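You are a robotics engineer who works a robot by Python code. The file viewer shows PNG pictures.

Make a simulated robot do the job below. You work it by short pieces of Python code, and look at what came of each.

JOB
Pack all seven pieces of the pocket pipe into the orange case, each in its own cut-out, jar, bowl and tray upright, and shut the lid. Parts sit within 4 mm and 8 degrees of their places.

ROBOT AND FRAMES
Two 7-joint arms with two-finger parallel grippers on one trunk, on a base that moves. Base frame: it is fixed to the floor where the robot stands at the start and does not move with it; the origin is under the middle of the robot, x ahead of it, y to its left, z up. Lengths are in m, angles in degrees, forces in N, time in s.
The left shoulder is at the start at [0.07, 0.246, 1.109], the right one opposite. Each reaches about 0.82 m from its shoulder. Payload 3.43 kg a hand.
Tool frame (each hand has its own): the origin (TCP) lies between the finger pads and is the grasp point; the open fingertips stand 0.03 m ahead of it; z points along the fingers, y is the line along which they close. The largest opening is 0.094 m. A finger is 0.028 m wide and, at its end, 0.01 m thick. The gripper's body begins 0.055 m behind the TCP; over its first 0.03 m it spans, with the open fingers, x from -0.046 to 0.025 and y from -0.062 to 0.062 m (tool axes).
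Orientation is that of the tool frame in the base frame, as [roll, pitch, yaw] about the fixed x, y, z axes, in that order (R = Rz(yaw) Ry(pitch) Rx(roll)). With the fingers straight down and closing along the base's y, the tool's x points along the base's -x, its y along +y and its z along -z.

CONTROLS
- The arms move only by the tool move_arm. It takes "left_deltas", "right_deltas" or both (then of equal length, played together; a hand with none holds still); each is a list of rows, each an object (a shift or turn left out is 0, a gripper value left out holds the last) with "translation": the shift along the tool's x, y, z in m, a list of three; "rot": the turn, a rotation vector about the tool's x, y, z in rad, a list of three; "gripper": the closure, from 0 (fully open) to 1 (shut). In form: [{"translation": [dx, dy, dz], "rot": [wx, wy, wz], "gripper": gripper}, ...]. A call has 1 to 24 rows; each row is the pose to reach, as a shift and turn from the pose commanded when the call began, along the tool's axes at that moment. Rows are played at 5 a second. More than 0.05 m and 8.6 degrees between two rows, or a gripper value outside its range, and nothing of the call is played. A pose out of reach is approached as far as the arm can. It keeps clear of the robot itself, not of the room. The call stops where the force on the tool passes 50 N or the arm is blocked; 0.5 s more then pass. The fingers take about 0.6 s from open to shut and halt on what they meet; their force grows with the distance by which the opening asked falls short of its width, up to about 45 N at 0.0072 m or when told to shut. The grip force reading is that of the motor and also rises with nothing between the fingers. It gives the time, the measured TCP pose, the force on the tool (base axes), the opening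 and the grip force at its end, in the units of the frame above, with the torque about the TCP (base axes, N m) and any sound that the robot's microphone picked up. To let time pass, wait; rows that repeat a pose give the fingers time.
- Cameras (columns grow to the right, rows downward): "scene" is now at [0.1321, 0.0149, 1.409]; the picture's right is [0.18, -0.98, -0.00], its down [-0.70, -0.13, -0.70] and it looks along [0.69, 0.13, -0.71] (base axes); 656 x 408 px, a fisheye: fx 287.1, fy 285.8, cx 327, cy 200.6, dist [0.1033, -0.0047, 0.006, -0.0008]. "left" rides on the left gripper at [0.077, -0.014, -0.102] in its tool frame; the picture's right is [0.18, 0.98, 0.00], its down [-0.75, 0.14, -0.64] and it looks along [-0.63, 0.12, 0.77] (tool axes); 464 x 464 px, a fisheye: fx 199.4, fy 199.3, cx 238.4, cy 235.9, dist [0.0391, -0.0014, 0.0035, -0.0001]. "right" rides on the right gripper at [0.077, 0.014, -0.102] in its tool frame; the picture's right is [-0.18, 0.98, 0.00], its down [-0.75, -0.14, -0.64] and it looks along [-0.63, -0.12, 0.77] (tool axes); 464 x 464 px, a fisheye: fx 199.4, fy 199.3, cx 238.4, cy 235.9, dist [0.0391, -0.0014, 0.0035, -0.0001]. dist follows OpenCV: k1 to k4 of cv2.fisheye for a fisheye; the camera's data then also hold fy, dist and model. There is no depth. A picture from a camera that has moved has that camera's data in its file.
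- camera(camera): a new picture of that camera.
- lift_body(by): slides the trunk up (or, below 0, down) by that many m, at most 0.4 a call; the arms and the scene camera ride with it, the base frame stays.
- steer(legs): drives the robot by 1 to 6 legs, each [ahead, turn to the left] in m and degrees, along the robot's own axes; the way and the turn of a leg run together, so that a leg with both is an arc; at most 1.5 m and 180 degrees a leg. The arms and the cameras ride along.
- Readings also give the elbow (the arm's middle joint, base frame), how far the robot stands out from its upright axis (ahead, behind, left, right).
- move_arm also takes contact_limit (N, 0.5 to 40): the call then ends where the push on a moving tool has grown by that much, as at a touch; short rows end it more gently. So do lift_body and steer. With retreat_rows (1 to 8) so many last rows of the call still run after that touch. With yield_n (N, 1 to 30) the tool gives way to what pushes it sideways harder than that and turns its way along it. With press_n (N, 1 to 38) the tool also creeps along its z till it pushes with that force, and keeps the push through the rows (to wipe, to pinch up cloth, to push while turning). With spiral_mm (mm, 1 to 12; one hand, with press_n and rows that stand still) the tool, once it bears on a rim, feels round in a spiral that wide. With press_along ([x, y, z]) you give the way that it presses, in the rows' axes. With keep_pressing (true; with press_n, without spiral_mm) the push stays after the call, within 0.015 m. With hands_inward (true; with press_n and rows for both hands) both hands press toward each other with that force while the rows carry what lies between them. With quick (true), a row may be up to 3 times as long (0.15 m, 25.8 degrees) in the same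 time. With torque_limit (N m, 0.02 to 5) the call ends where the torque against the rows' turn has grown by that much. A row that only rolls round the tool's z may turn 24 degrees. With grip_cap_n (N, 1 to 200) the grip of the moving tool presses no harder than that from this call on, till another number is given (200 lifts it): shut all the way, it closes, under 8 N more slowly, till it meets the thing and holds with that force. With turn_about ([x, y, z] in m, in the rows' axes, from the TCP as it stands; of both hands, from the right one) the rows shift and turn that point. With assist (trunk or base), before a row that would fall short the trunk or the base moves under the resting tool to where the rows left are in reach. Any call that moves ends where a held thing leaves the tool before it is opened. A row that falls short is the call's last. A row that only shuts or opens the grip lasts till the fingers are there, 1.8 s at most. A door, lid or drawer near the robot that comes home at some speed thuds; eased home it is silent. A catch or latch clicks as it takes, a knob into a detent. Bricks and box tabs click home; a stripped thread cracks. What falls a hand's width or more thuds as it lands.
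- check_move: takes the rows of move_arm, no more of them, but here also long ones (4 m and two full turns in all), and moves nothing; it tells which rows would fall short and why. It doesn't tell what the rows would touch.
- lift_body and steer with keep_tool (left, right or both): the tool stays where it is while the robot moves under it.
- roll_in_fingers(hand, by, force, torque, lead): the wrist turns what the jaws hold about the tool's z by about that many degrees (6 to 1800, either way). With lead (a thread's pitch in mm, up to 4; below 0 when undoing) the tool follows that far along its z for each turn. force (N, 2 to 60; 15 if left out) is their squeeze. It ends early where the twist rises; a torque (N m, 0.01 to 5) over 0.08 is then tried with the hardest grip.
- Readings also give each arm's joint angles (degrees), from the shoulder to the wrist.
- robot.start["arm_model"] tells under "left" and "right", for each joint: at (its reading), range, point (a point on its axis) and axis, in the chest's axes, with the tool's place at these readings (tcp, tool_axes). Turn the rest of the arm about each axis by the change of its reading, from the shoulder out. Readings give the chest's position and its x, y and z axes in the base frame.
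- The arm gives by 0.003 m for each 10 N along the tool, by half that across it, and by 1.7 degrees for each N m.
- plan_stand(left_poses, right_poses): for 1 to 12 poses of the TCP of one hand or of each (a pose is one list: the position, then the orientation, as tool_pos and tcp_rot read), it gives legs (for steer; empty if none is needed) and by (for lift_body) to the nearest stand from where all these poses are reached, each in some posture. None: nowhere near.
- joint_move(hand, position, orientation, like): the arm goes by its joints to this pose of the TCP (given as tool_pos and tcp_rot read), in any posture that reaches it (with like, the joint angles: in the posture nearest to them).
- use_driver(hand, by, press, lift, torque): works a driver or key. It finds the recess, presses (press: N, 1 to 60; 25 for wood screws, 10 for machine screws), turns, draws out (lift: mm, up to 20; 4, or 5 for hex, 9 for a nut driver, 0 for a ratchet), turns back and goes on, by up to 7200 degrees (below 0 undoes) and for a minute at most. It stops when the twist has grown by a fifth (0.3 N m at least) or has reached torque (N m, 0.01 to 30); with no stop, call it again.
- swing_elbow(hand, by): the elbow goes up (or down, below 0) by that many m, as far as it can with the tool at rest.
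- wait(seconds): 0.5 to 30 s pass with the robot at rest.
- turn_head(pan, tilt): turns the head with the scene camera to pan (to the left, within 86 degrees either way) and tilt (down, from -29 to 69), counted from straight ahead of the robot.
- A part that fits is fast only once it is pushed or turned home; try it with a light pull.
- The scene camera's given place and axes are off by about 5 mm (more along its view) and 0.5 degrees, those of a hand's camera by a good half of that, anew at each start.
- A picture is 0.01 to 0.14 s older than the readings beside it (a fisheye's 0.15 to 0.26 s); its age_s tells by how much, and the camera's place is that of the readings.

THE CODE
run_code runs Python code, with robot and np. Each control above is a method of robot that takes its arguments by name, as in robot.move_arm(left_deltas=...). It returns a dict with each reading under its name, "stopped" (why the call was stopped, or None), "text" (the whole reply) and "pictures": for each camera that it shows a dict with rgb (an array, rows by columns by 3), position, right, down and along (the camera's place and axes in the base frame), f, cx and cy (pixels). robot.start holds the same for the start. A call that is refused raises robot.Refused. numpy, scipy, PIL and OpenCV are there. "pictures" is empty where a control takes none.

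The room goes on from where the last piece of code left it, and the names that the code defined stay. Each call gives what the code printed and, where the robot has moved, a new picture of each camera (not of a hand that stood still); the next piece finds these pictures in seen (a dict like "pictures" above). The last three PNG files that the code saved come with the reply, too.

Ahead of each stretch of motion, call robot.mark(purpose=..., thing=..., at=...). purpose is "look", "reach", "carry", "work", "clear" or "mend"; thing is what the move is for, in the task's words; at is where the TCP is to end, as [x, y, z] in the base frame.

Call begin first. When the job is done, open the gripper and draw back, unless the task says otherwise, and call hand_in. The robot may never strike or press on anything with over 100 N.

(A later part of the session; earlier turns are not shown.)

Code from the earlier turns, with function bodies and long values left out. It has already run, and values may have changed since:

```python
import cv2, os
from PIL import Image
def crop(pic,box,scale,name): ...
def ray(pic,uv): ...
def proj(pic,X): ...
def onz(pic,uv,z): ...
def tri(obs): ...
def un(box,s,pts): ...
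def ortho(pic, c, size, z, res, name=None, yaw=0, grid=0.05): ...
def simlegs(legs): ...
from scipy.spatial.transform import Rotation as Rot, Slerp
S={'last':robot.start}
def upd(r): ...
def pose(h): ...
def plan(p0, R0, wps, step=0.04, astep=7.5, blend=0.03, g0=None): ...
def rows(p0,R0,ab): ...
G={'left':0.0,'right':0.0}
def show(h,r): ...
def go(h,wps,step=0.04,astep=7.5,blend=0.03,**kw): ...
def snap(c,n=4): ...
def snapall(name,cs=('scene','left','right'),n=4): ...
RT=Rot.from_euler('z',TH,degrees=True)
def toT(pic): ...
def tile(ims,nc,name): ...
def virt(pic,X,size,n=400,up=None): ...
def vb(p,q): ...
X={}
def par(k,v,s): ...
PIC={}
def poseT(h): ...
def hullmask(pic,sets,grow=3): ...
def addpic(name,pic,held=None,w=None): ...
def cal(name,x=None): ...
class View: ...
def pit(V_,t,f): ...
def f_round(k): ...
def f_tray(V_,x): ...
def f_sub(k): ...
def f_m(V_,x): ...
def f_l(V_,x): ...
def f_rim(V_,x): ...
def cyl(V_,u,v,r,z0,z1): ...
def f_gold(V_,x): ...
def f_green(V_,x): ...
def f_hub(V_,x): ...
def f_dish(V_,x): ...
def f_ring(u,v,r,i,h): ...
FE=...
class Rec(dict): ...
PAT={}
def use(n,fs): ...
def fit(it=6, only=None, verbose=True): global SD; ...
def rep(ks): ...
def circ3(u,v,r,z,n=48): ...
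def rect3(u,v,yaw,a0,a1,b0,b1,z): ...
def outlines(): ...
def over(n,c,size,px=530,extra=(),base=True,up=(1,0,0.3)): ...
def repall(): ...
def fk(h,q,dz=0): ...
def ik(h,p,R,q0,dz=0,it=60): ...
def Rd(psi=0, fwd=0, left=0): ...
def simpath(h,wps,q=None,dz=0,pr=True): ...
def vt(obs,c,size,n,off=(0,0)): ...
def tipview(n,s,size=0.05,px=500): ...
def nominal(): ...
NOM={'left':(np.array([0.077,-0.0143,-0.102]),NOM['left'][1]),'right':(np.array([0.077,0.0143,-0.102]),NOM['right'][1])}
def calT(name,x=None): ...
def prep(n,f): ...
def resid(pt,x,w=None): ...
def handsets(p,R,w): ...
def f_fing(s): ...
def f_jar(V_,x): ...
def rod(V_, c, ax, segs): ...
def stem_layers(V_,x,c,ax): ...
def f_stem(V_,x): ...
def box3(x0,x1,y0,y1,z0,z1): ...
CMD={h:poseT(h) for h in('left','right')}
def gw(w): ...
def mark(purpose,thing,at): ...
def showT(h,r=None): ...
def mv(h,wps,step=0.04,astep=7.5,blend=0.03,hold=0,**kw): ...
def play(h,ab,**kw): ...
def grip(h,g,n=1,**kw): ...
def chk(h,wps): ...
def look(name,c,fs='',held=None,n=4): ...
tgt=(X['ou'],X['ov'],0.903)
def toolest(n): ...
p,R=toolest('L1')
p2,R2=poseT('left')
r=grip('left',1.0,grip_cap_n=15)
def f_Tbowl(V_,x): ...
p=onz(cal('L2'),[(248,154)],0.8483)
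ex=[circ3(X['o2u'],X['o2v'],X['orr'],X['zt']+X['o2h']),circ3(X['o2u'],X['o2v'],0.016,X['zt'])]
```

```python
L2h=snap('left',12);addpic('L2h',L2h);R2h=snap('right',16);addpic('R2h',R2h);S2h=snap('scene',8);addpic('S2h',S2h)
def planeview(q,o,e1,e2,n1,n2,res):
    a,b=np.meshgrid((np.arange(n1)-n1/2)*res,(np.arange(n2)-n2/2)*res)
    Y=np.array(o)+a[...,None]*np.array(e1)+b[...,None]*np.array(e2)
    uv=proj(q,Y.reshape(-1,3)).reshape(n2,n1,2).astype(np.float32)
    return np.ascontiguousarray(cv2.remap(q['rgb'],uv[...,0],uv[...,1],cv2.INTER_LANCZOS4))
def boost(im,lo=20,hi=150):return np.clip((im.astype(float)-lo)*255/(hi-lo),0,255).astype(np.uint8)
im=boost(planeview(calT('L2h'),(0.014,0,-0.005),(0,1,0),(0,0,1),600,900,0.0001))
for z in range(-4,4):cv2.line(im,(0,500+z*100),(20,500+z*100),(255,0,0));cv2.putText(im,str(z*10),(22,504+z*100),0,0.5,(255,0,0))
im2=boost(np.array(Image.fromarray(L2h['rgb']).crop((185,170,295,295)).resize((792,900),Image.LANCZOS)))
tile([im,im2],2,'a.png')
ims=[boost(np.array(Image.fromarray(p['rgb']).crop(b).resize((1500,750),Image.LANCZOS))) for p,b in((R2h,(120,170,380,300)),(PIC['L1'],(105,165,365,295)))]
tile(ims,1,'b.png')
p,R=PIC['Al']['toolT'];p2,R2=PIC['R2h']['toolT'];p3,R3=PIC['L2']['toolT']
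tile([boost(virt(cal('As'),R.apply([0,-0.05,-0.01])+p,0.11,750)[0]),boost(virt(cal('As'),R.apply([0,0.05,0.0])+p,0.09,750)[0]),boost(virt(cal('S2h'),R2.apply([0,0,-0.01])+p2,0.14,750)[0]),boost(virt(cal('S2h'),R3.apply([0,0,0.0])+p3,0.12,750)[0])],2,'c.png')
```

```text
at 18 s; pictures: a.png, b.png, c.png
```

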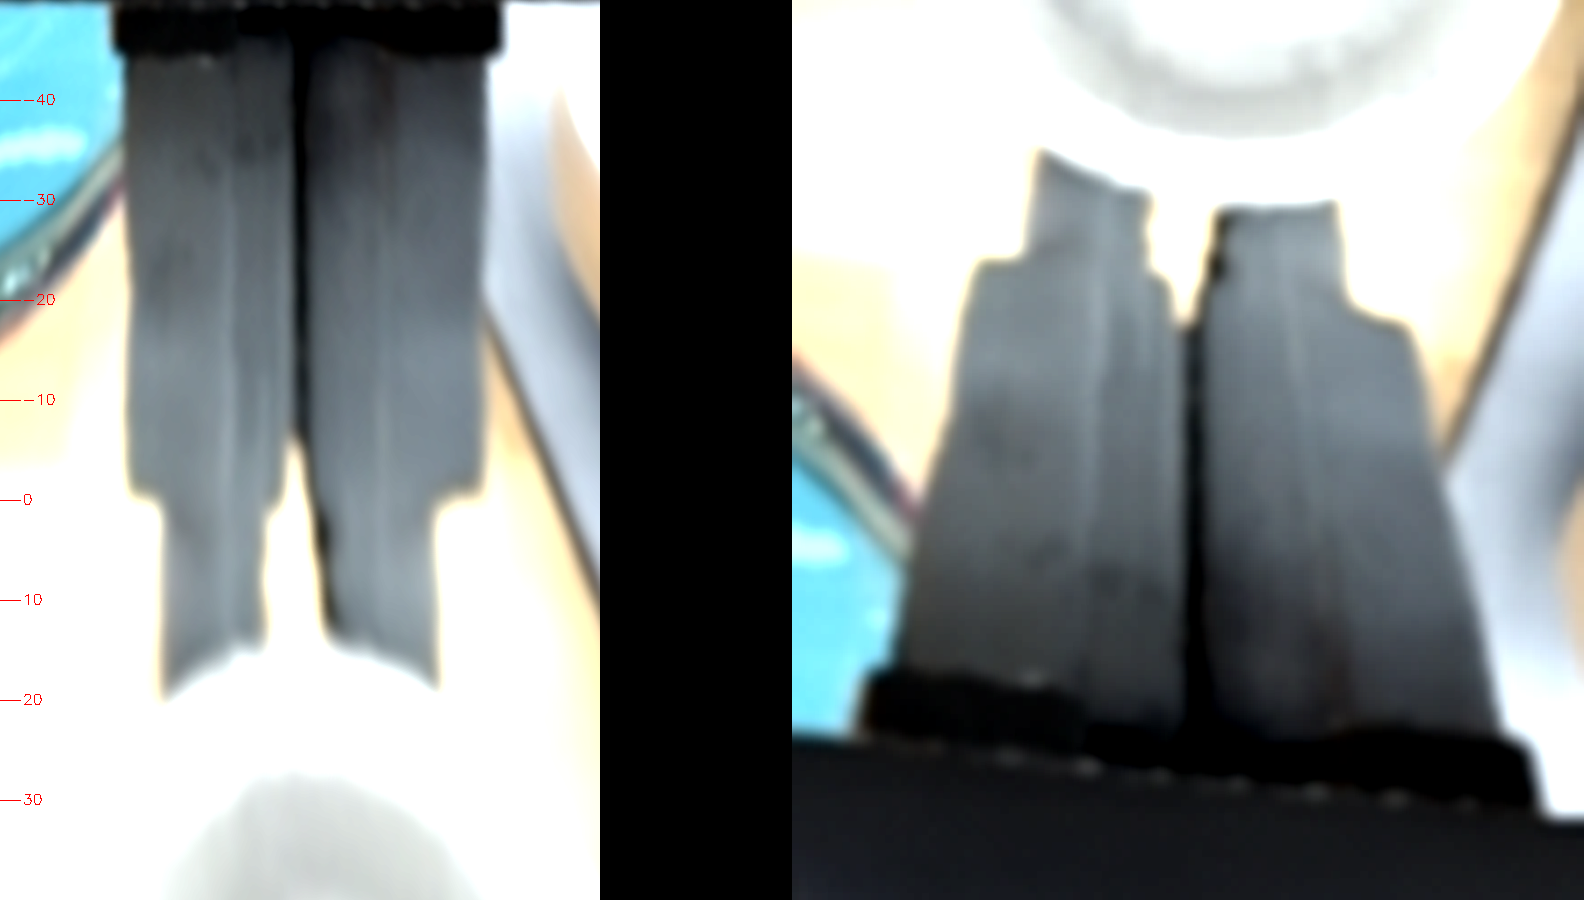

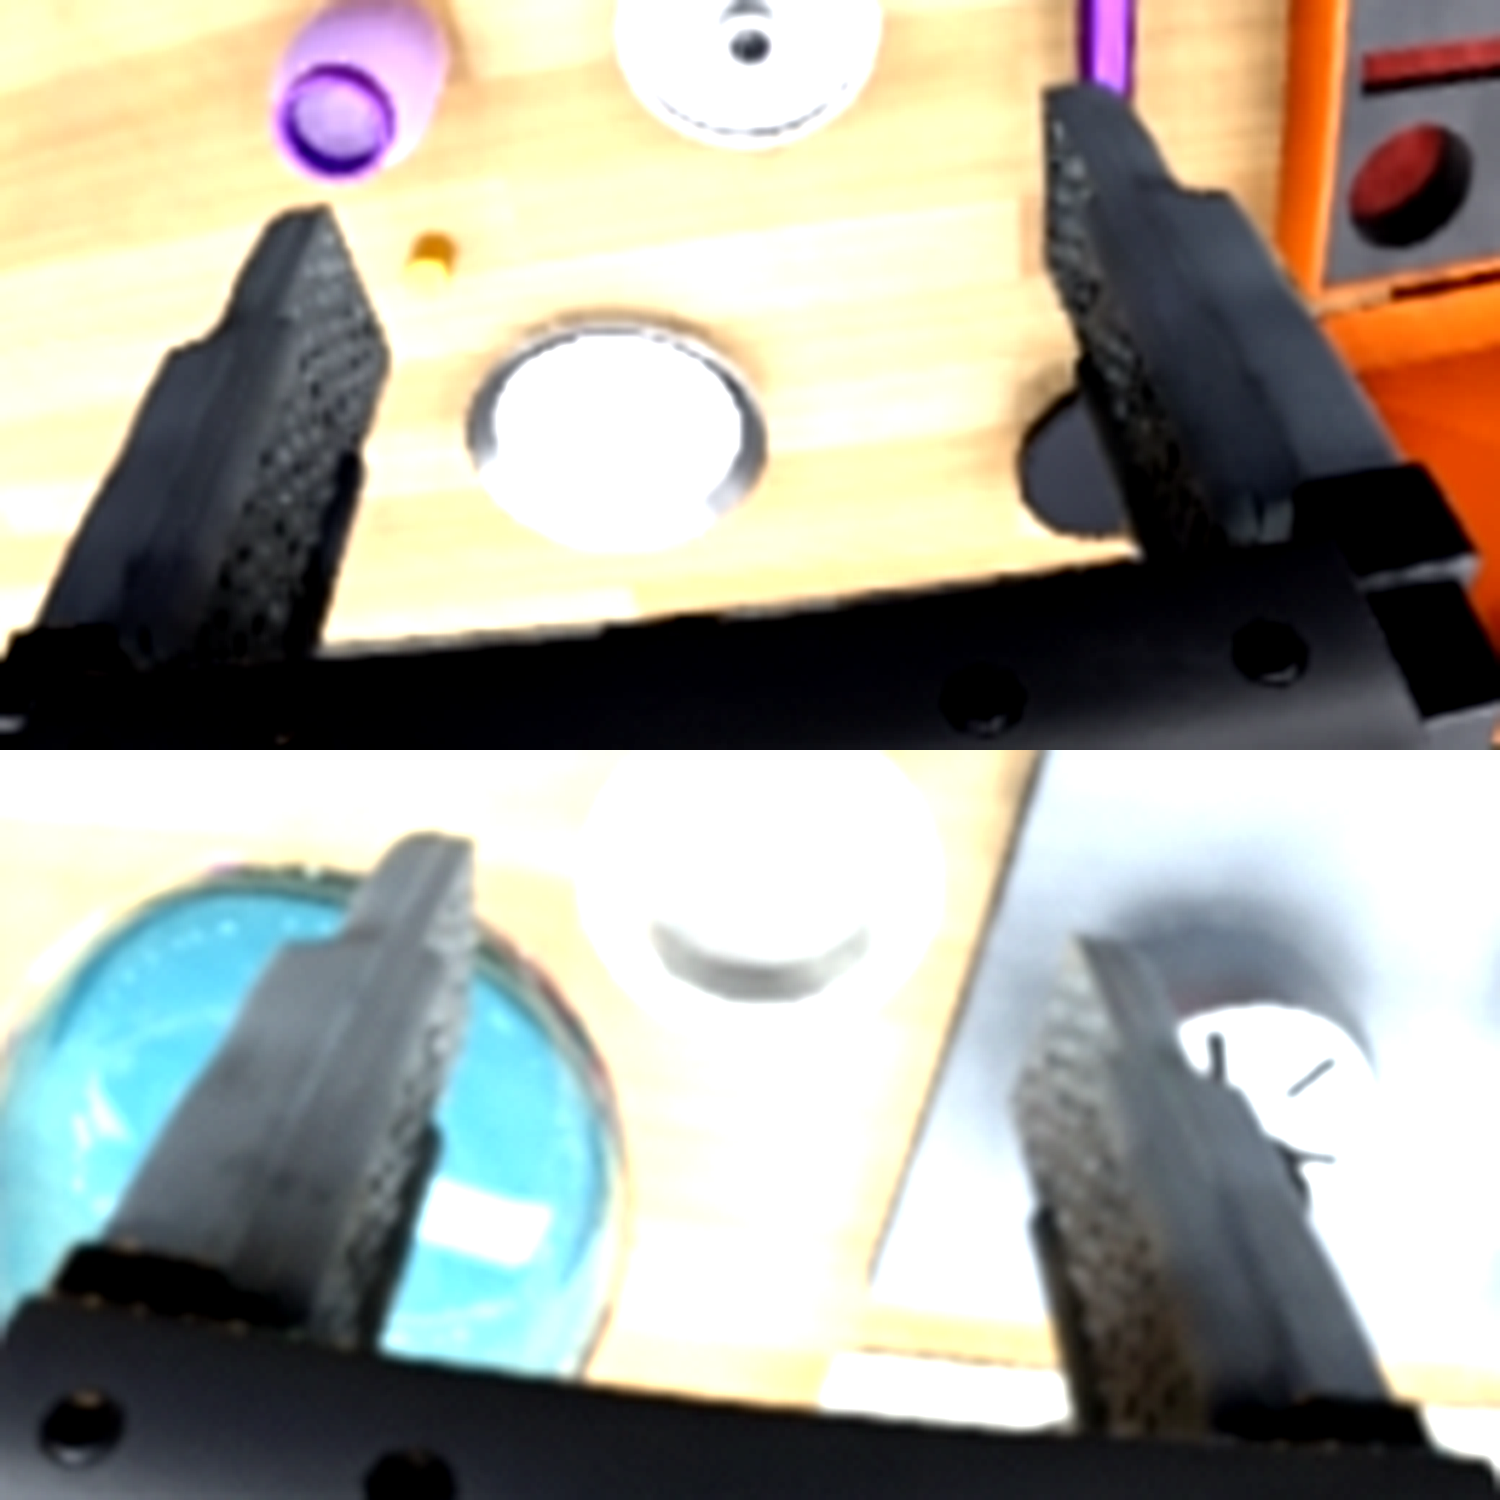

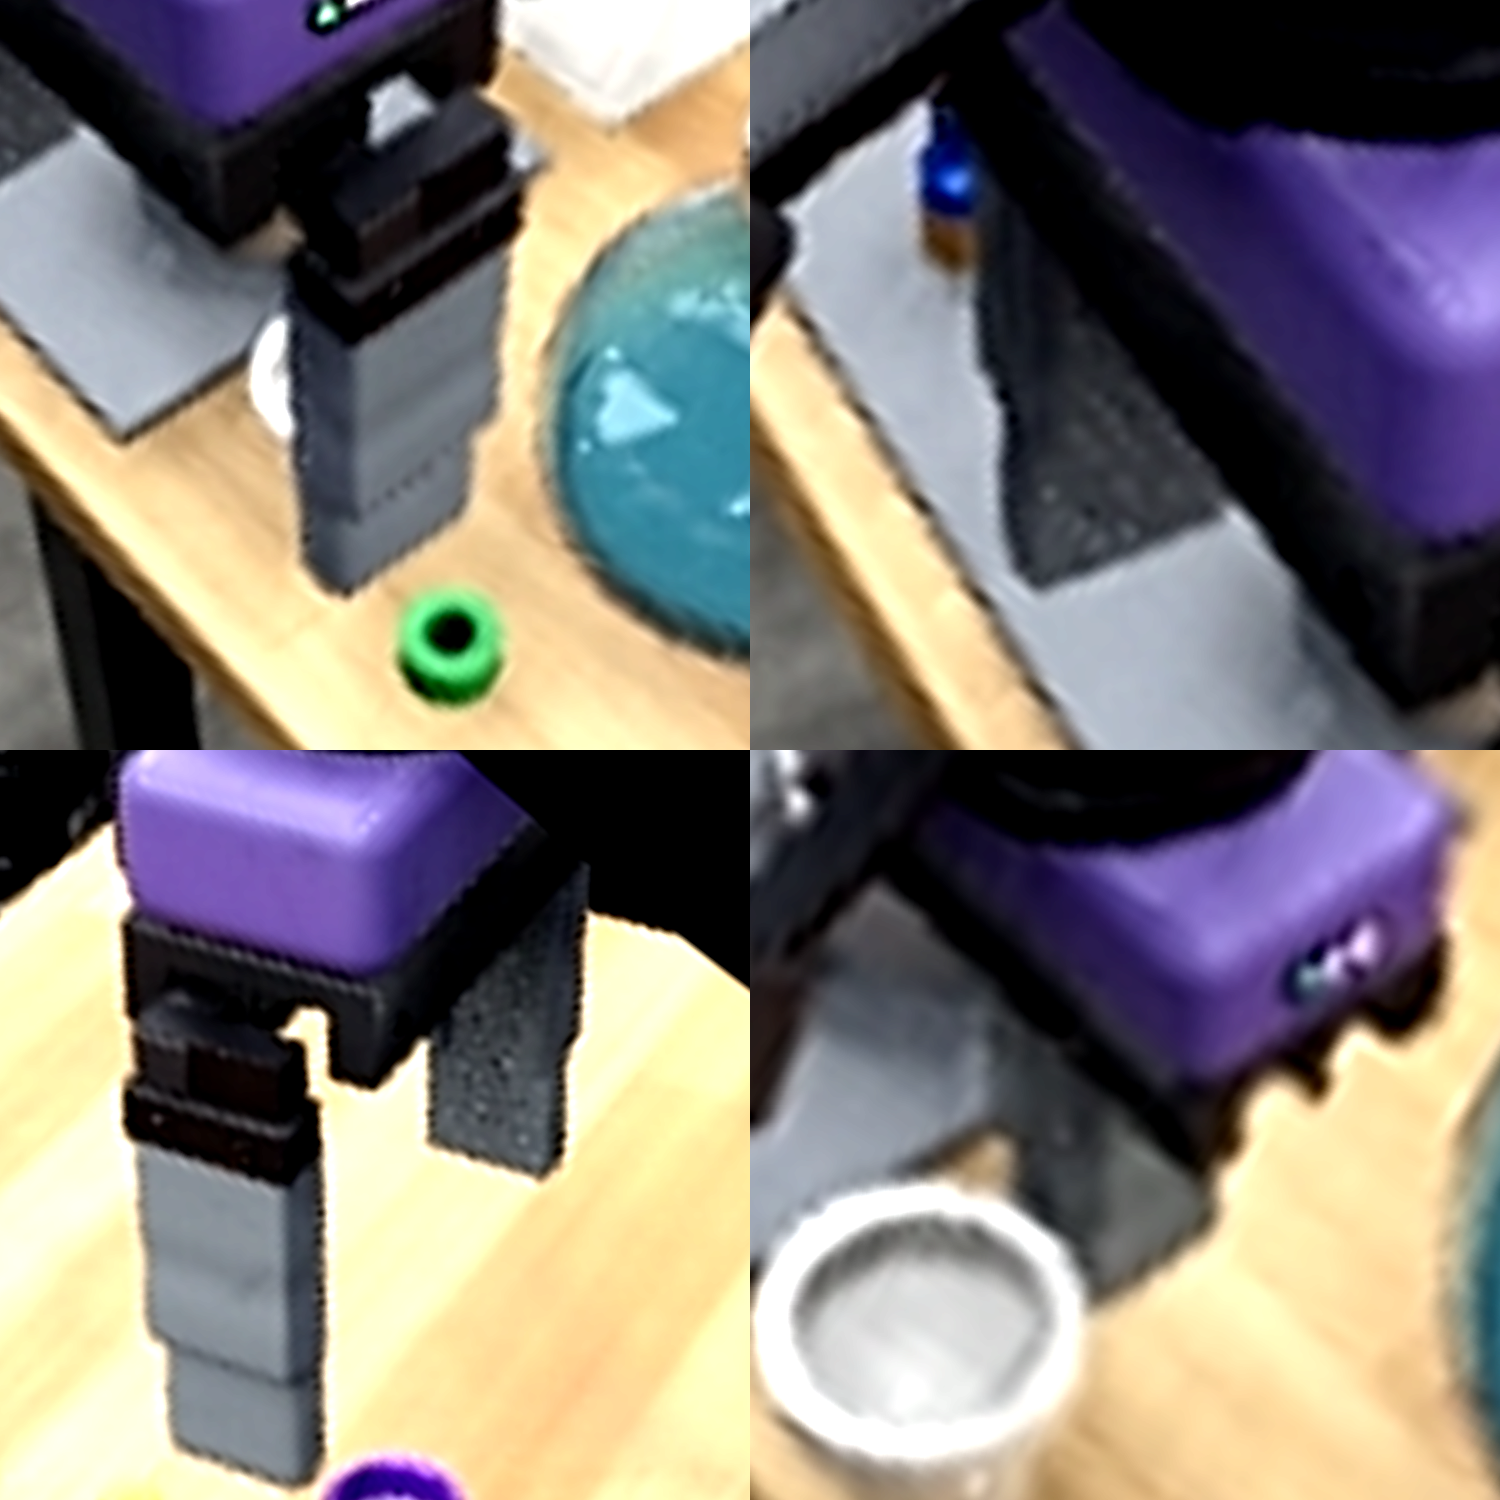

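```python
b=np.array([X['o2u'],X['o2v']])
mark('mend','bowl',(*b,0.854))
r=mv('left',[((0.703,0.8344,0.90),Rd(-8),0.8,0.02),((*b,0.90),Rd(-85),gw(0.072)),((*b,0.89),Rd(-90)),((*b,0.854),Rd(-90),None,0.015)],blend=0.015,astep=8.2,hold=1)
print(r['time'])
look('L3','left','green bowl2 Tf1 Tf2');fit(5,only=['L3']);rep('o2u o2v o2h zt pad left0 left1 left2');toolest('L3')
print(robot.camera(camera='left')['text'][:60])
ex=[circ3(X['o2u'],X['o2v'],X['orr'],X['zt']+X['o2h'])]
tile([over('L3',(*b,0.84),0.14,750,extra=ex)],1,'a.png')
```

```text
left pos [0.6575 0.8336 0.853 ] off cmd mm [-1.6 -0.1 -1. ] deg [ 0.  -0.3  0.2] F [0.2 0.5 0.7] w 0.073 gf 0.3 stop None
   q [124.5, 90.4, 42.5, 133.9, -70.0, -96.8, -16.4] elbow [0.403 1.041 1.097] chest z 1.1089
22.0
cam in tool [ 0.0765 -0.0132 -0.1027]
last step (np.float64(2.0034881580795945e-05), 'o2h')
o2u=0.6593(0.4)  o2v=0.8335(0.3)  o2h=0.0468(0.5)  zt=0.8015(0.7)  pad=0.0017(0.2)  left0=0.0014(0.2)  left1=-0.0009(0.3)  left2=0.0051(0.7)
L3 tool by camera [0.6584 0.8329 0.8532] off cmd mm [-0.8 -0.8 -0.8] deg [ 0.08 -0.25  0.14] pic corr [-0.2 -0.   0.5  0.  -0.2  0. ]
taken
at 22 s; pictures: scene, left, a.png
```

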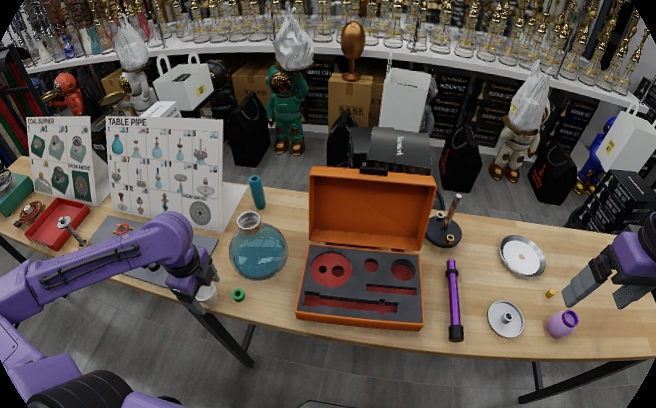

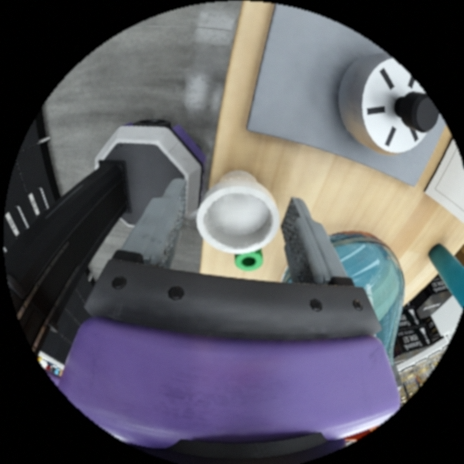

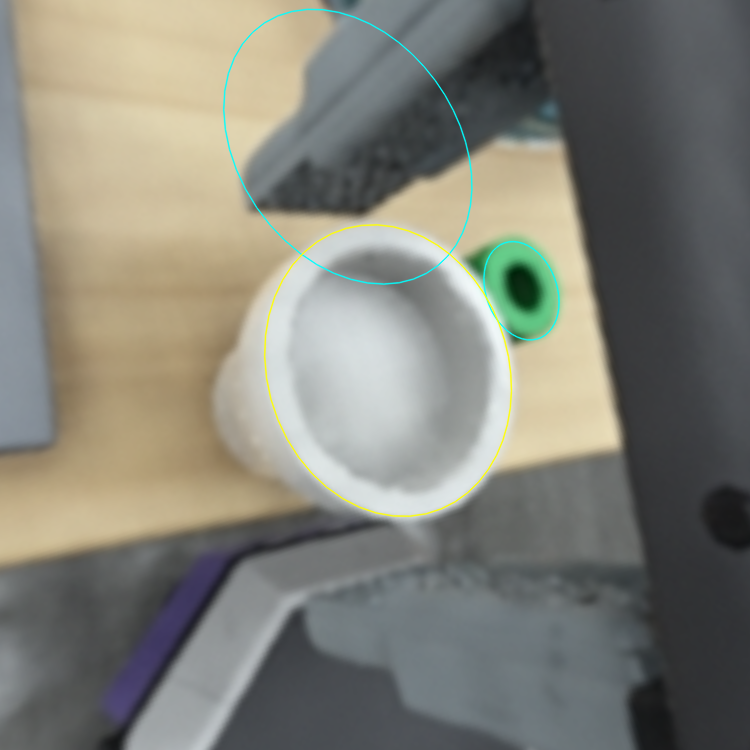

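```python
p0,R0=CMD['left'];p1=p0+[0.0008,0.0006,0]
r=play('left',[(p1,R0,gw(w)) for w in(0.063,0.056,0.052,0.049,0.049,0.049)],grip_cap_n=200)
print(r['time'])
look('L4','left','green Tbowl');par('hx',0,0.003);par('hy',0,0.002);par('hz',0.005,0.001);fit(6,only=['L4']);rep('hx hy hz');toolest('L4')
def overT(n,c,size,px,extra):
    im,f,_=virt(calT(n),c,size,px,up=(1,0,0))
    for l in extra:cv2.polylines(im,[np.round(f(l)*16).astype(np.int32)],False,(255,255,0),1,cv2.LINE_AA,4)
    return im
tile([overT('L4',(0,0,0.015),0.1,750,[circ3(0,0,X['orr'],0.005),circ3(0,0,0.016,0.0517)])],1,'a.png')
```

```text
left pos [0.6596 0.8345 0.8527] off cmd mm [-0.3  0.2 -1.3] deg [ 0.  -0.3  0.2] F [ 0.3 -0.9  1. ] w 0.0516 gf 14.4 stop None
   q [124.6, 90.3, 42.5, 133.5, -69.9, -96.7, -16.7] elbow [0.402 1.041 1.1  ] chest z 1.1089
23.4
cam in tool [ 0.0778 -0.0135 -0.1014]
last step (np.float64(6.360816874023171e-05), 'hy')
hx=-0.0001(0.7)  hy=0.0001(0.4)  hz=0.0041(0.8)
L4 tool by camera [0.6599 0.8348 0.8524] off cmd mm [ 0.   0.5 -1.6] deg [-0.06 -0.27  0.12] pic corr [-0.3  0.3 -0.  -0.3 -0.2  0. ]
at 23 s; pictures: scene, left, a.png
```

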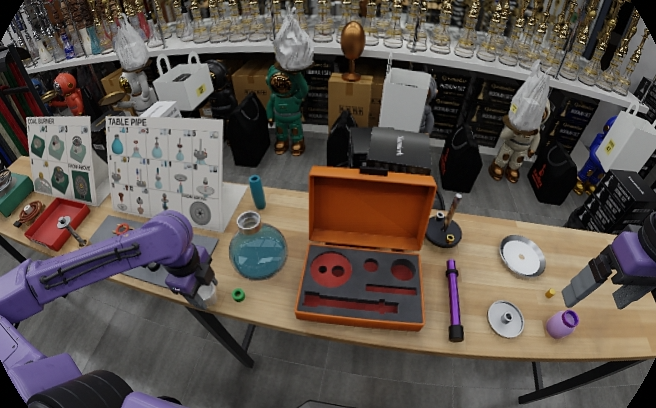

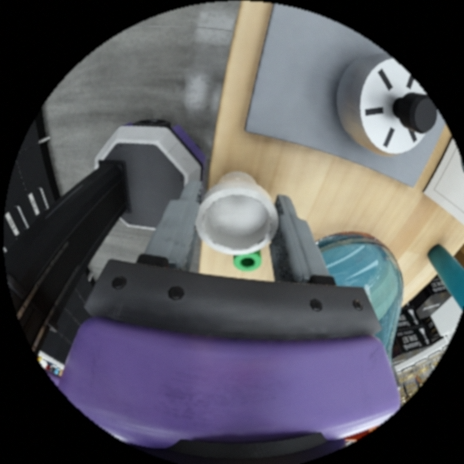

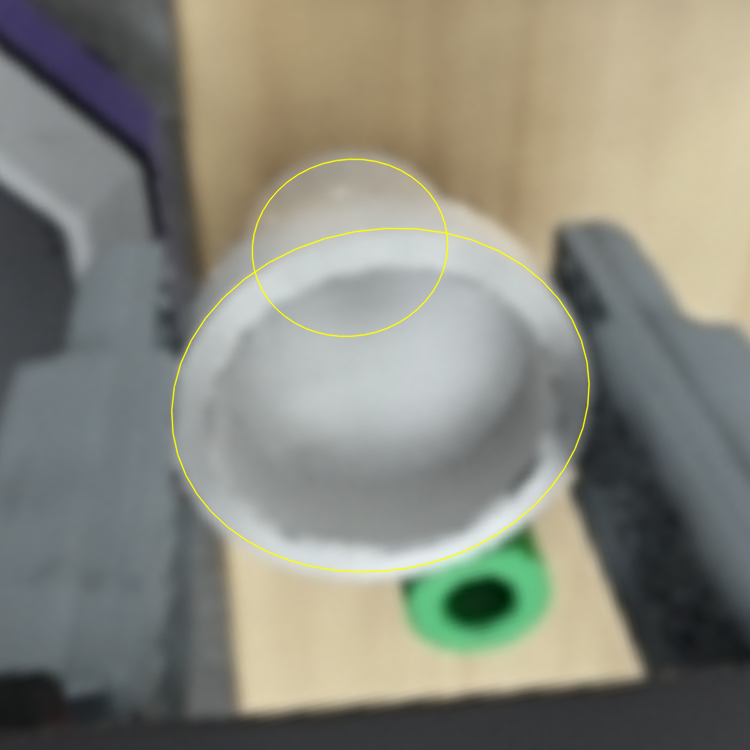

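```python
mark('carry','bowl',(X['wu'],X['wv'],0.878))
r=mv('left',[(CMD['left'][0]+[0.002,0,0.012],)],step=0.006)
look('L5','left','green');fit(2,only=['L5'])
tile([overT(n,(0,0,0.015),0.1,750,[circ3(0,0,X['orr'],0.005),circ3(0,0,0.016,0.0517)]) for n in('L4','L5')],2,'a.png')
```

```text
left pos [0.6621 0.8349 0.8652] off cmd mm [ 0.1  0.6 -0.8] deg [ 0.  -0.3  0.3] F [ 0.2  0.5 -0.9] w 0.0516 gf 13.6 stop None
   q [125.8, 90.4, 43.6, 133.5, -67.2, -99.0, -16.1] elbow [0.4   1.041 1.102] chest z 1.1089
cam in tool [ 0.0764 -0.013  -0.1004]
last step (np.float64(1.028958958650827e-05), 'L5_0')
at 25 s; pictures: scene, left, a.png
```

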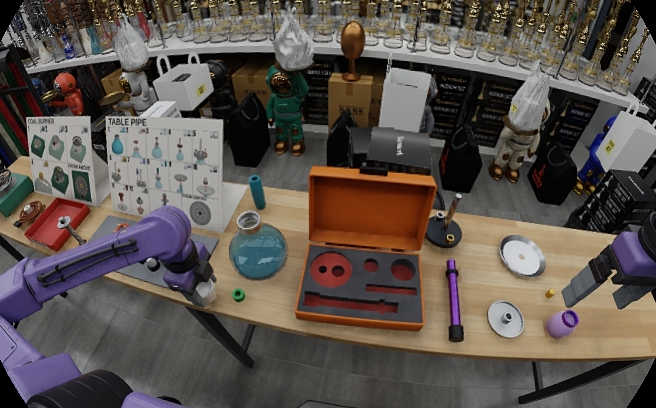

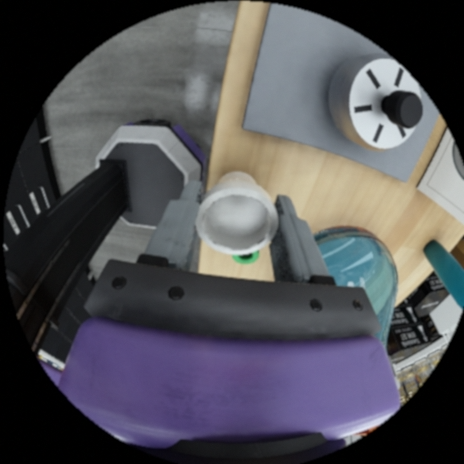

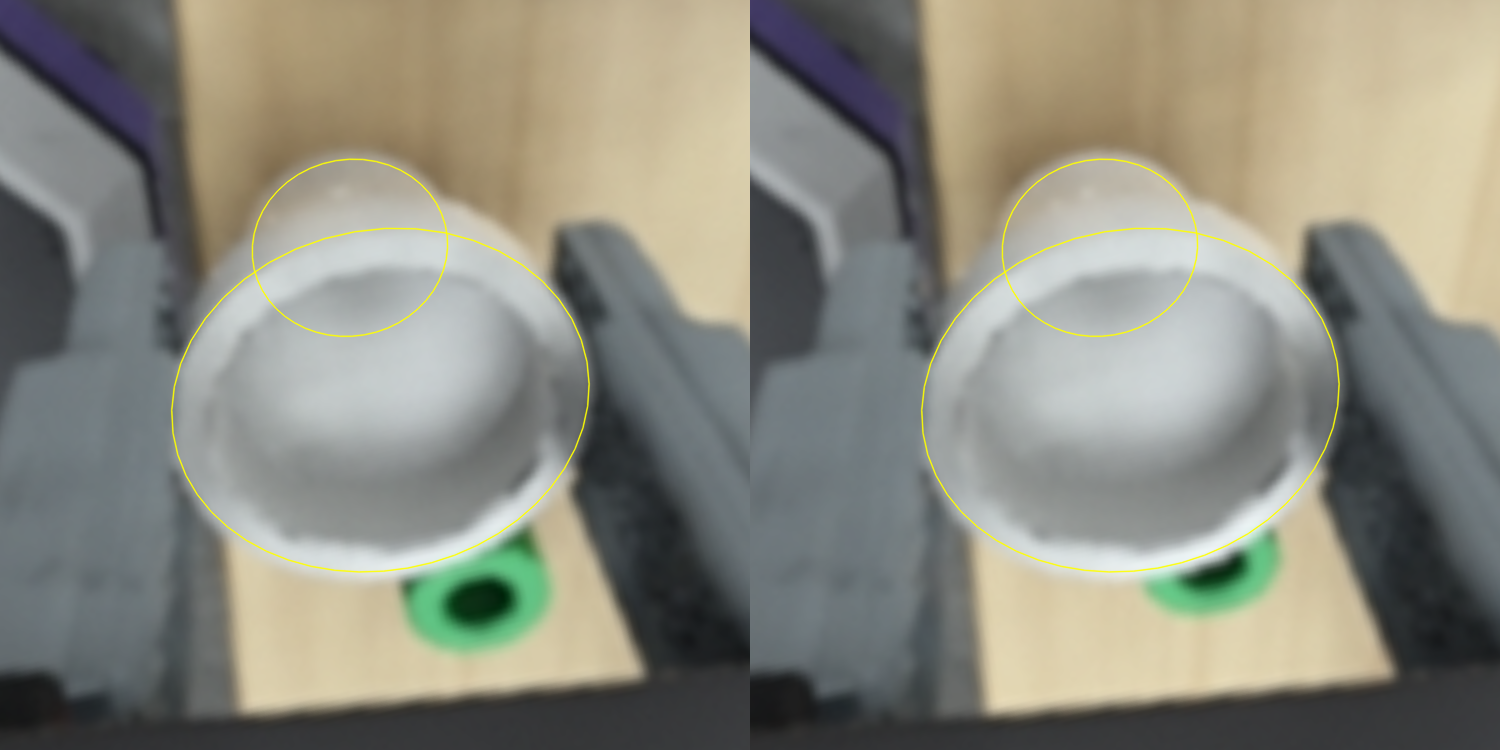

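```python
h=np.array([X['wu'],X['wv']])
r=mv('left',[((0.665,0.82,0.915),Rd(-85)),((0.68,0.63,0.925),Rd(-45)),((*h,0.92),Rd(0)),((*h,0.90),Rd(0),None,0.012)],step=0.035,hold=1)
held=[np.r_[circ3(0,0,0.028,0.004,12),circ3(0,0,0.019,0.052,12)]]
look('L6','left','t s b j m l rim',held=held);fit(5,only=['L6']);toolest('L6');rep('wu wv wr wz ztop zt left0 left1 left2 pad')
p,R=toolest('L6');ex=[R.apply(c)+p for c in(circ3(0,0,X['orr'],0.004),circ3(0,0,0.0165,0.051))]
tile([over('L6',(*h,0.84),0.14,750,extra=ex),overT('L6',(0,0,0.015),0.1,750,[circ3(0,0,X['orr'],0.005),circ3(0,0,0.016,0.0517)])],2,'a.png')
```

```text
left pos [0.802  0.4811 0.8982] off cmd mm [ 1.9  0.1 -1.8] deg [ 0.4 -0.1  0.2] F [ 0.6 -0.6 -0.8] w 0.0516 gf 14.0 stop None
   q [114.4, 4.5, 57.2, 83.6, -37.9, -77.4, 86.9] elbow [0.646 0.748 1.215] chest z 1.1093
cam in tool [ 0.0777 -0.0154 -0.1014]
last step (np.float64(0.00015604671750822933), 'sz')
L6 tool by camera [0.8015 0.4807 0.8986] off cmd mm [ 1.4 -0.3 -1.4] deg [ 0.4  -0.09  0.2 ] pic corr [ 0.6  0.9 -0.6 -0.4  0.4 -0.2]
wu=0.8002(0.4)  wv=0.4807(0.3)  wr=0.0176(0.1)  wz=0.8247(0.7)  ztop=0.8393(0.6)  zt=0.8004(0.6)  left0=0.0014(0.2)  left1=-0.0009(0.3)  left2=0.0055(0.6)  pad=0.0015(0.2)
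L6 tool by camera [0.8015 0.4807 0.8986] off cmd mm [ 1.4 -0.3 -1.4] deg [ 0.4  -0.09  0.2 ] pic corr [ 0.6  0.9 -0.6 -0.4  0.4 -0.2]
at 28 s; pictures: scene, left, a.png
```

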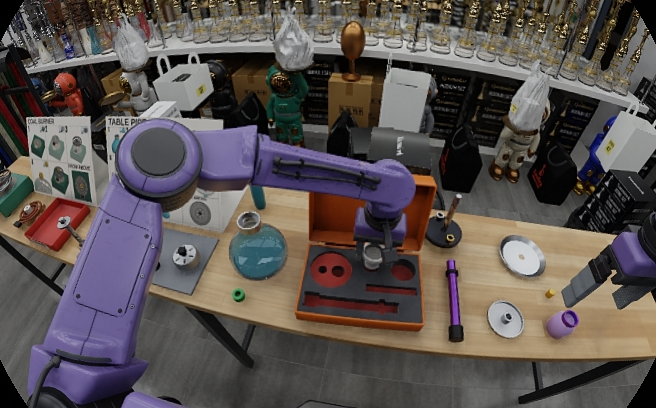

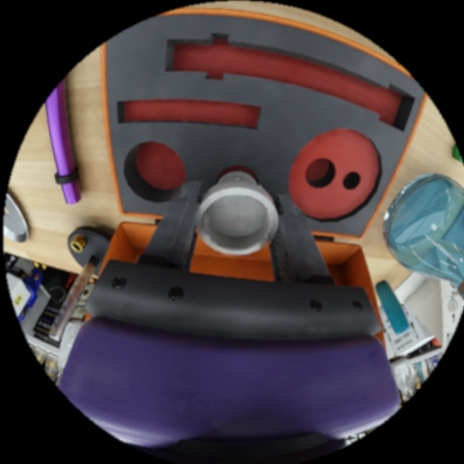

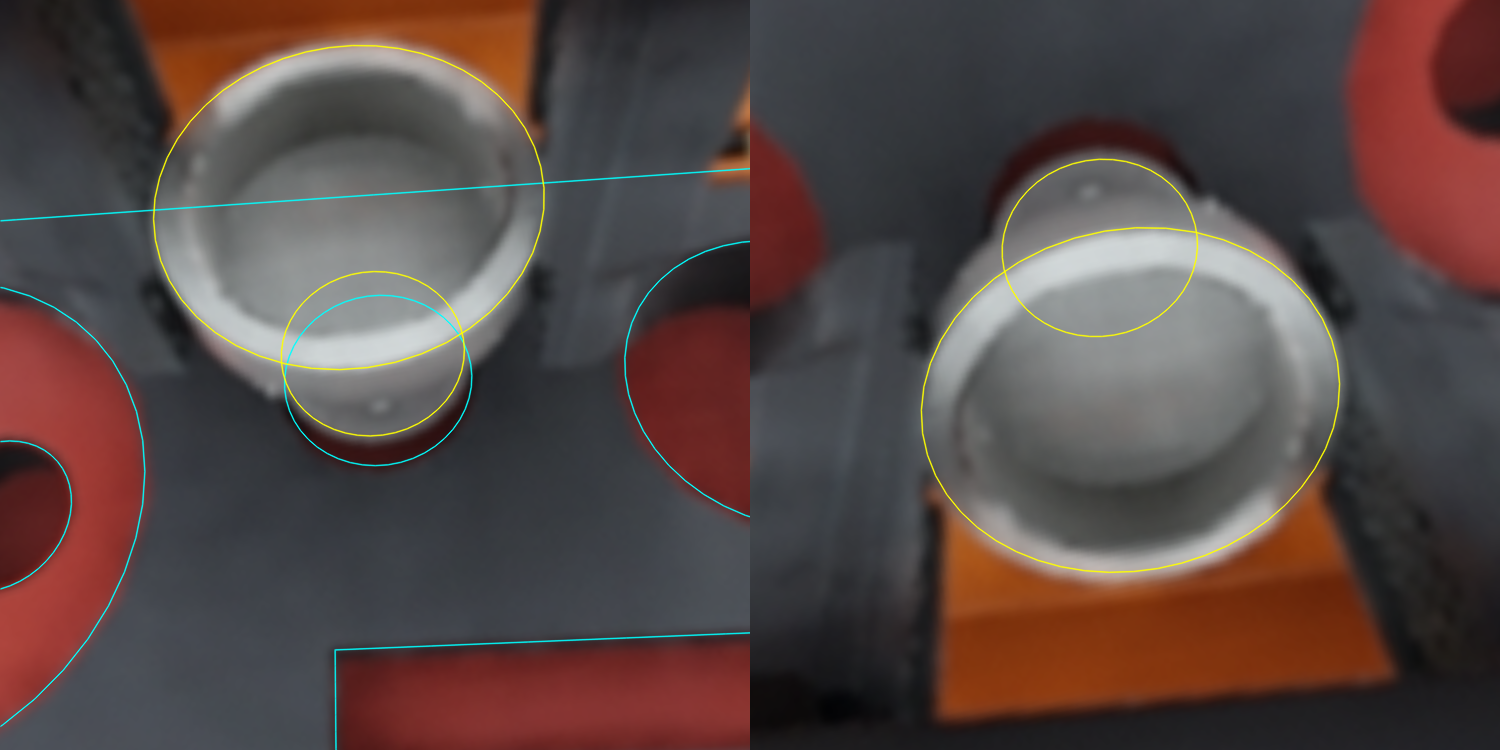

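```python
c=CMD['left'][0]+[-0.001,-0.0003,0]
r=mv('left',[((c[0],c[1],0.896),),((c[0],c[1],0.8755),)],step=0.004,blend=0.002,contact_limit=4)
look('L7','left','t s b j m l rim',held=held);fit(4,only=['L7']);p,R=toolest('L7');rep('wu wv wr wz ztop zt')
ex=[R.apply(c)+p for c in(circ3(0,0,X['orr'],0.004),circ3(0,0,0.0165,0.051))]
tile([over('L7',(*h,0.84),0.14,750,extra=ex)],1,'a.png')
```

```text
left pos [0.8018 0.481  0.8767] off cmd mm [2.6 0.3 1.2] deg [ 0.4 -0.1  0.2] F [-0.1  0.6  0.7] w 0.0516 gf 14.0 stop stopped in row 8 (left hand): the force on the tool changed by as much as was asked; the commanded pose now lies on the row's line, as far along as the tool got
   q [111.8, 4.1, 56.6, 83.4, -40.8, -75.3, 87.0] elbow [0.648 0.748 1.199] chest z 1.1092
   >> stopped in row 8 (left hand): the force on the tool changed by as much as was asked; the commanded pose now lies on the row's line, as far along as the tool got
cam in tool [ 0.0774 -0.014  -0.1016]
last step (np.float64(0.0002848413553037441), 'sz')
L7 tool by camera [0.8013 0.481  0.8748] off cmd mm [-0.4 -0.1 -1.9] deg [-0.12  0.06 -0.04] pic corr [-0.1 -0.9  1.1  0.3  0.1 -0.2]
wu=0.8003(0.4)  wv=0.4808(0.3)  wr=0.0176(0.1)  wz=0.8250(0.7)  ztop=0.8395(0.5)  zt=0.8006(0.6)
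at 30 s; pictures: scene, left, a.png
```

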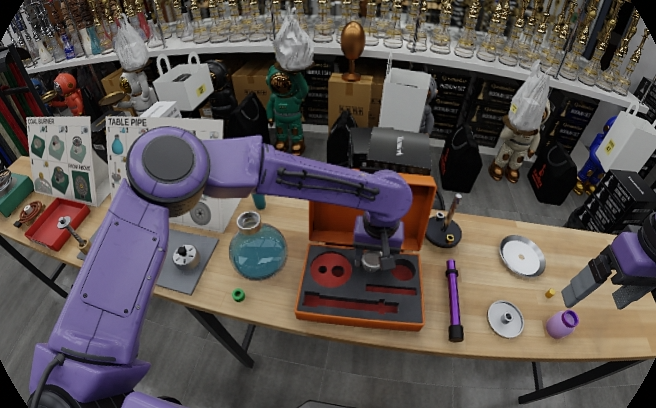

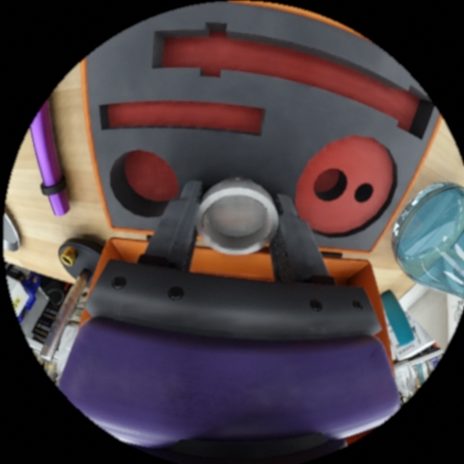

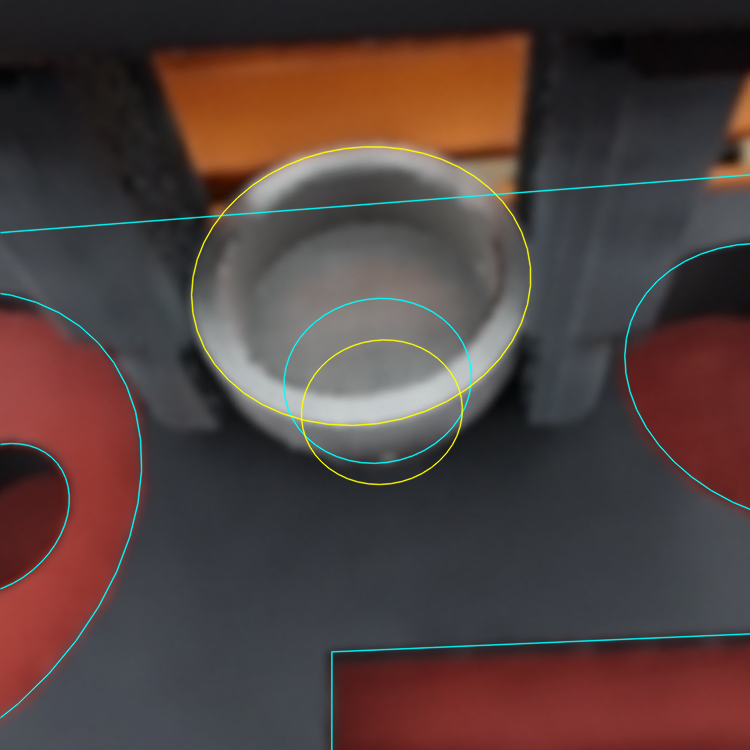

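```python
CMD['left']=(np.array([c[0],c[1],0.877]),Rd(0))
def play(h,ab,**kw):
    while ab:
        n=len(ab) if len(ab)<=24 else int(np.ceil(len(ab)/np.ceil(len(ab)/24)))
        part,ab=ab[:n],ab[n:];st=CMD[h];off=poseT(h)[0]-st[0]
        r=upd(robot.move_arm(**{h+'_deltas':rows(*CMD[h],part)},**kw));CMD[h]=(np.array(part[-1][0]),part[-1][1]);G[h]=part[-1][2]
        if r['stopped']:
            import re
            m=re.search(r'stopped in row (\d+)',r['stopped'])
            if m and "row's line" in r['stopped']:
                k=int(m.group(1))-1;a=st if k==0 else part[k-1];b=part[k];d=b[0]-a[0];f=np.clip((poseT(h)[0]-off-a[0])@d/max(d@d,1e-12),0,1)
                CMD[h]=(a[0]+f*d,Slerp([0,1],Rot.concatenate([a[1],b[1]]))(f));G[h]=b[2]
            else:CMD[h]=poseT(h)
            break
    showT(h,{**r,'stopped':bool(r['stopped'])});return r
mark('clear','bowl',(c[0]-0.01,c[1],0.925))
p0=CMD['left'][0]
ab=[(p0,Rd(0),gw(w)) for w in(0.056,0.066,0.066)]+plan(p0,Rd(0),[((c[0],c[1],0.925),)],0.025,g0=gw(0.066))
r=play('left',ab)
g=np.array([X['nu'],X['nv']])
mark('reach','grommet',(*g,0.837))
r=mv('left',[((0.68,0.64,0.925),Rd(0),gw(0.05)),((g[0]-0.005,g[1],0.90),Rd(0),gw(0.042)),((*g,0.862),None,None,0.02)],hold=1)
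look('L8','left','green Tf1 Tf2');look('S3','scene','t s b j m l rim')
par('o3u',0.8,0.01);par('o3v',0.481,0.01);par('o3h',0.071,0.01);FE['bowl3']=f_ring('o3u','o3v','orr','oi','o3h');use('S3','bowl3')
fit(5,only=['L8','S3']);p,R=toolest('L8');rep('nu nv nr nh zt o3u o3v o3h wu wv')
tile([over('L8',(*g,0.81),0.1,750),over('S3',(0.77,0.5,0.84),0.3,750)],2,'a.png')
```

```text
left pos [0.7997 0.4803 0.9257] off cmd mm [ 0.5 -0.4  0.7] deg [ 0.3 -0.1  0.2] F [0.3 0.2 0.3] w 0.0656 gf 0.1 stop False
   q [116.7, 5.5, 59.0, 84.2, -35.5, -80.5, 87.8] elbow [0.64  0.754 1.227] chest z 1.1095
left pos [0.6815 0.7646 0.8627] off cmd mm [-0.1 -2.4  0.7] deg [ 0.3 -0.3  0.2] F [-0.1 -0.3 -1. ] w 0.0418 gf 0.0 stop False
   q [135.3, 63.8, 30.5, 131.8, -65.8, -77.0, 79.1] elbow [0.491 1.003 1.187] chest z 1.1088
cam in tool [ 0.077  -0.0134 -0.1004]
last step (np.float64(0.00019818827569949326), 'o3h')
L8 tool by camera [0.6826 0.7661 0.8617] off cmd mm [ 0.9 -0.9 -0.3] deg [ 0.38 -0.35  0.11] pic corr [ 0.4  1.1  0.2 -0.8  0.3  0.1]
nu=0.6816(0.3)  nv=0.7669(0.2)  nr=0.0136(0.1)  nh=0.0153(0.3)  zt=0.8001(0.5)  o3u=0.7984(2.4)  o3v=0.4808(0.4)  o3h=0.0742(3.6)  wu=0.8003(0.3)  wv=0.4807(0.3)
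at 35 s; pictures: scene, left, a.png
```

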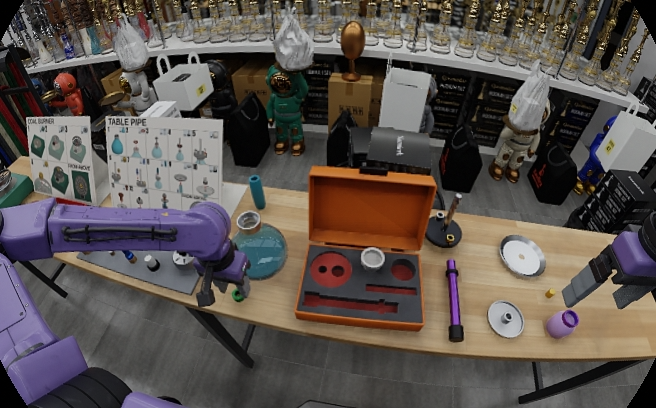

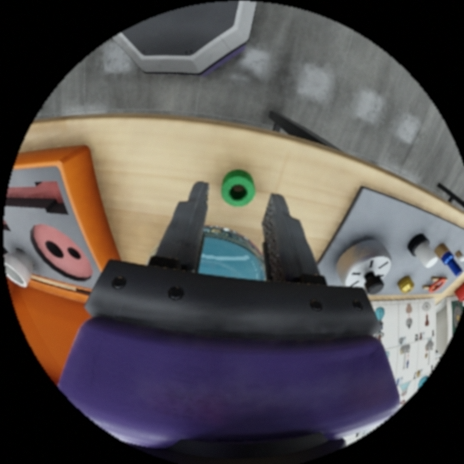

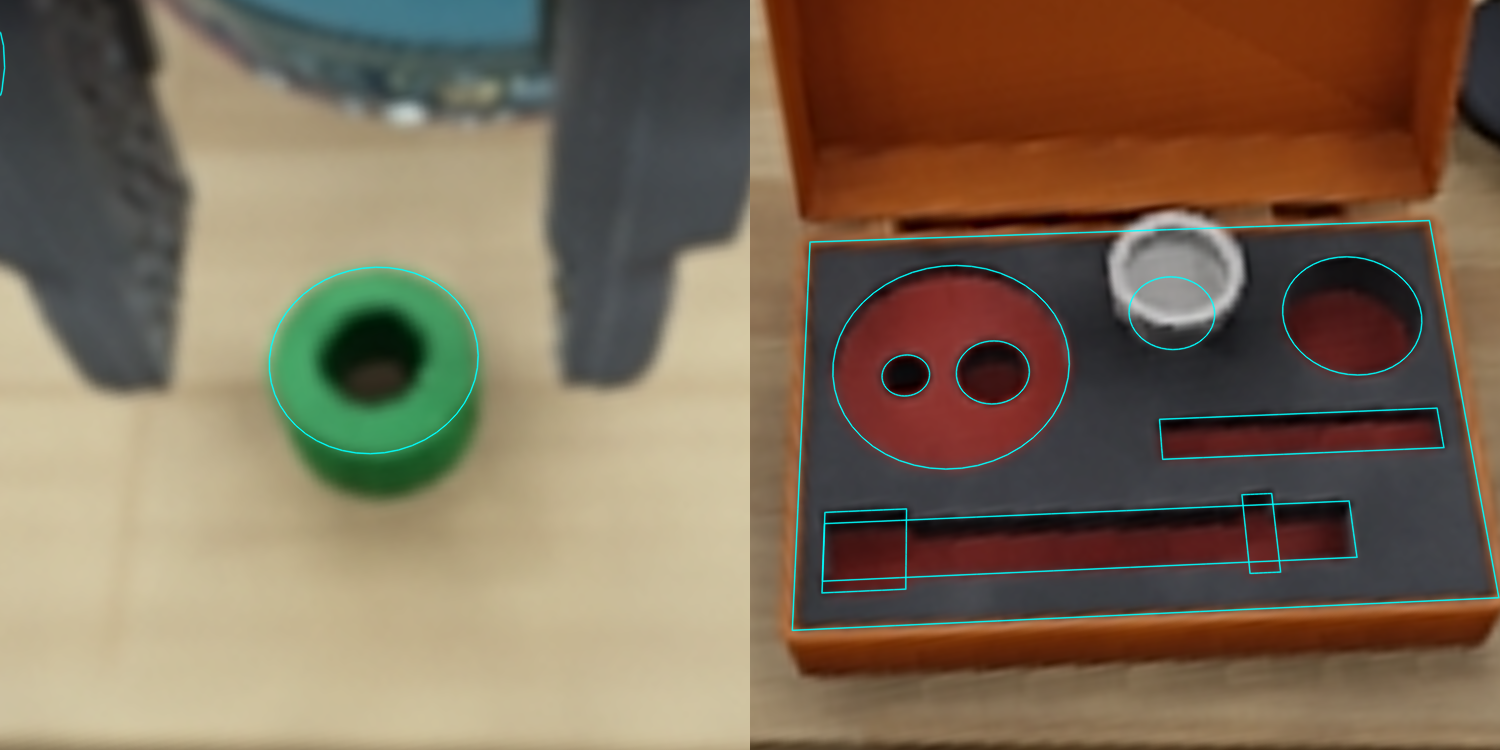

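```python
def close_to(h,ws,extra=2):
    return [(*CMD[h],gw(w)) for w in list(ws)+[ws[-1]]*extra]
t=np.array([X['nu']-0.0005,X['nv']+0.0008,0.838])
ab=plan(*CMD['left'],[(t,)],0.012,g0=G['left']);ab+=[(t,Rd(0),gw(w)) for w in(0.036,0.031,0.027,0.024,0.024,0.024)]
r=play('left',ab)
look('L9','left');
par('gx',0,0.003);par('gy',0,0.001);par('gz',0.0227,0.001)
def f_Tgreen(V_,x):
    u,v,z=x['gx'],x['gy'],x['gz'];s=cyl(V_,u,v,x['nr'],z,z+x['nh']);a=V_.A(s);b=V_.A(V_.circ(u,v,x['nr'],z));i=V_.circ(u,v,x['ni'],z);c=V_.A(i);d=V_.A(np.minimum(i,V_.circ(u,v,x['ni'],z+x['nh'])));return [1-a,a-b,b-c,c-d,d],s
FE['Tgreen']=f_Tgreen;use('L9','Tgreen');fit(5,only=['L9']);rep('gx gy gz');toolest('L9')
tile([overT('L9',(0,0,0.025),0.07,750,[circ3(0,0,X['nr'],0.0227),circ3(0,0,X['nr'],0.038)])],1,'a.png')
```

```text
left pos [0.6812 0.7681 0.8387] off cmd mm [0.1 0.4 0.7] deg [ 0.3 -0.3  0.2] F [0.4 0.1 0.8] w 0.0269 gf 19.9 stop False
   q [131.4, 62.3, 29.7, 130.7, -70.4, -72.7, 78.9] elbow [0.498 1.002 1.188] chest z 1.1087
cam in tool [ 0.0756 -0.0165 -0.1006]
last step (np.float64(2.375873235235709e-05), 'gz')
gx=-0.0001(0.6)  gy=-0.0000(0.3)  gz=0.0218(0.9)
L9 tool by camera [0.6827 0.7661 0.8373] off cmd mm [ 1.5 -1.6 -0.7] deg [ 0.4  -0.32  0.21] pic corr [0. 0. 0. 0. 0. 0.]
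at 38 s; pictures: scene, left, a.png
```

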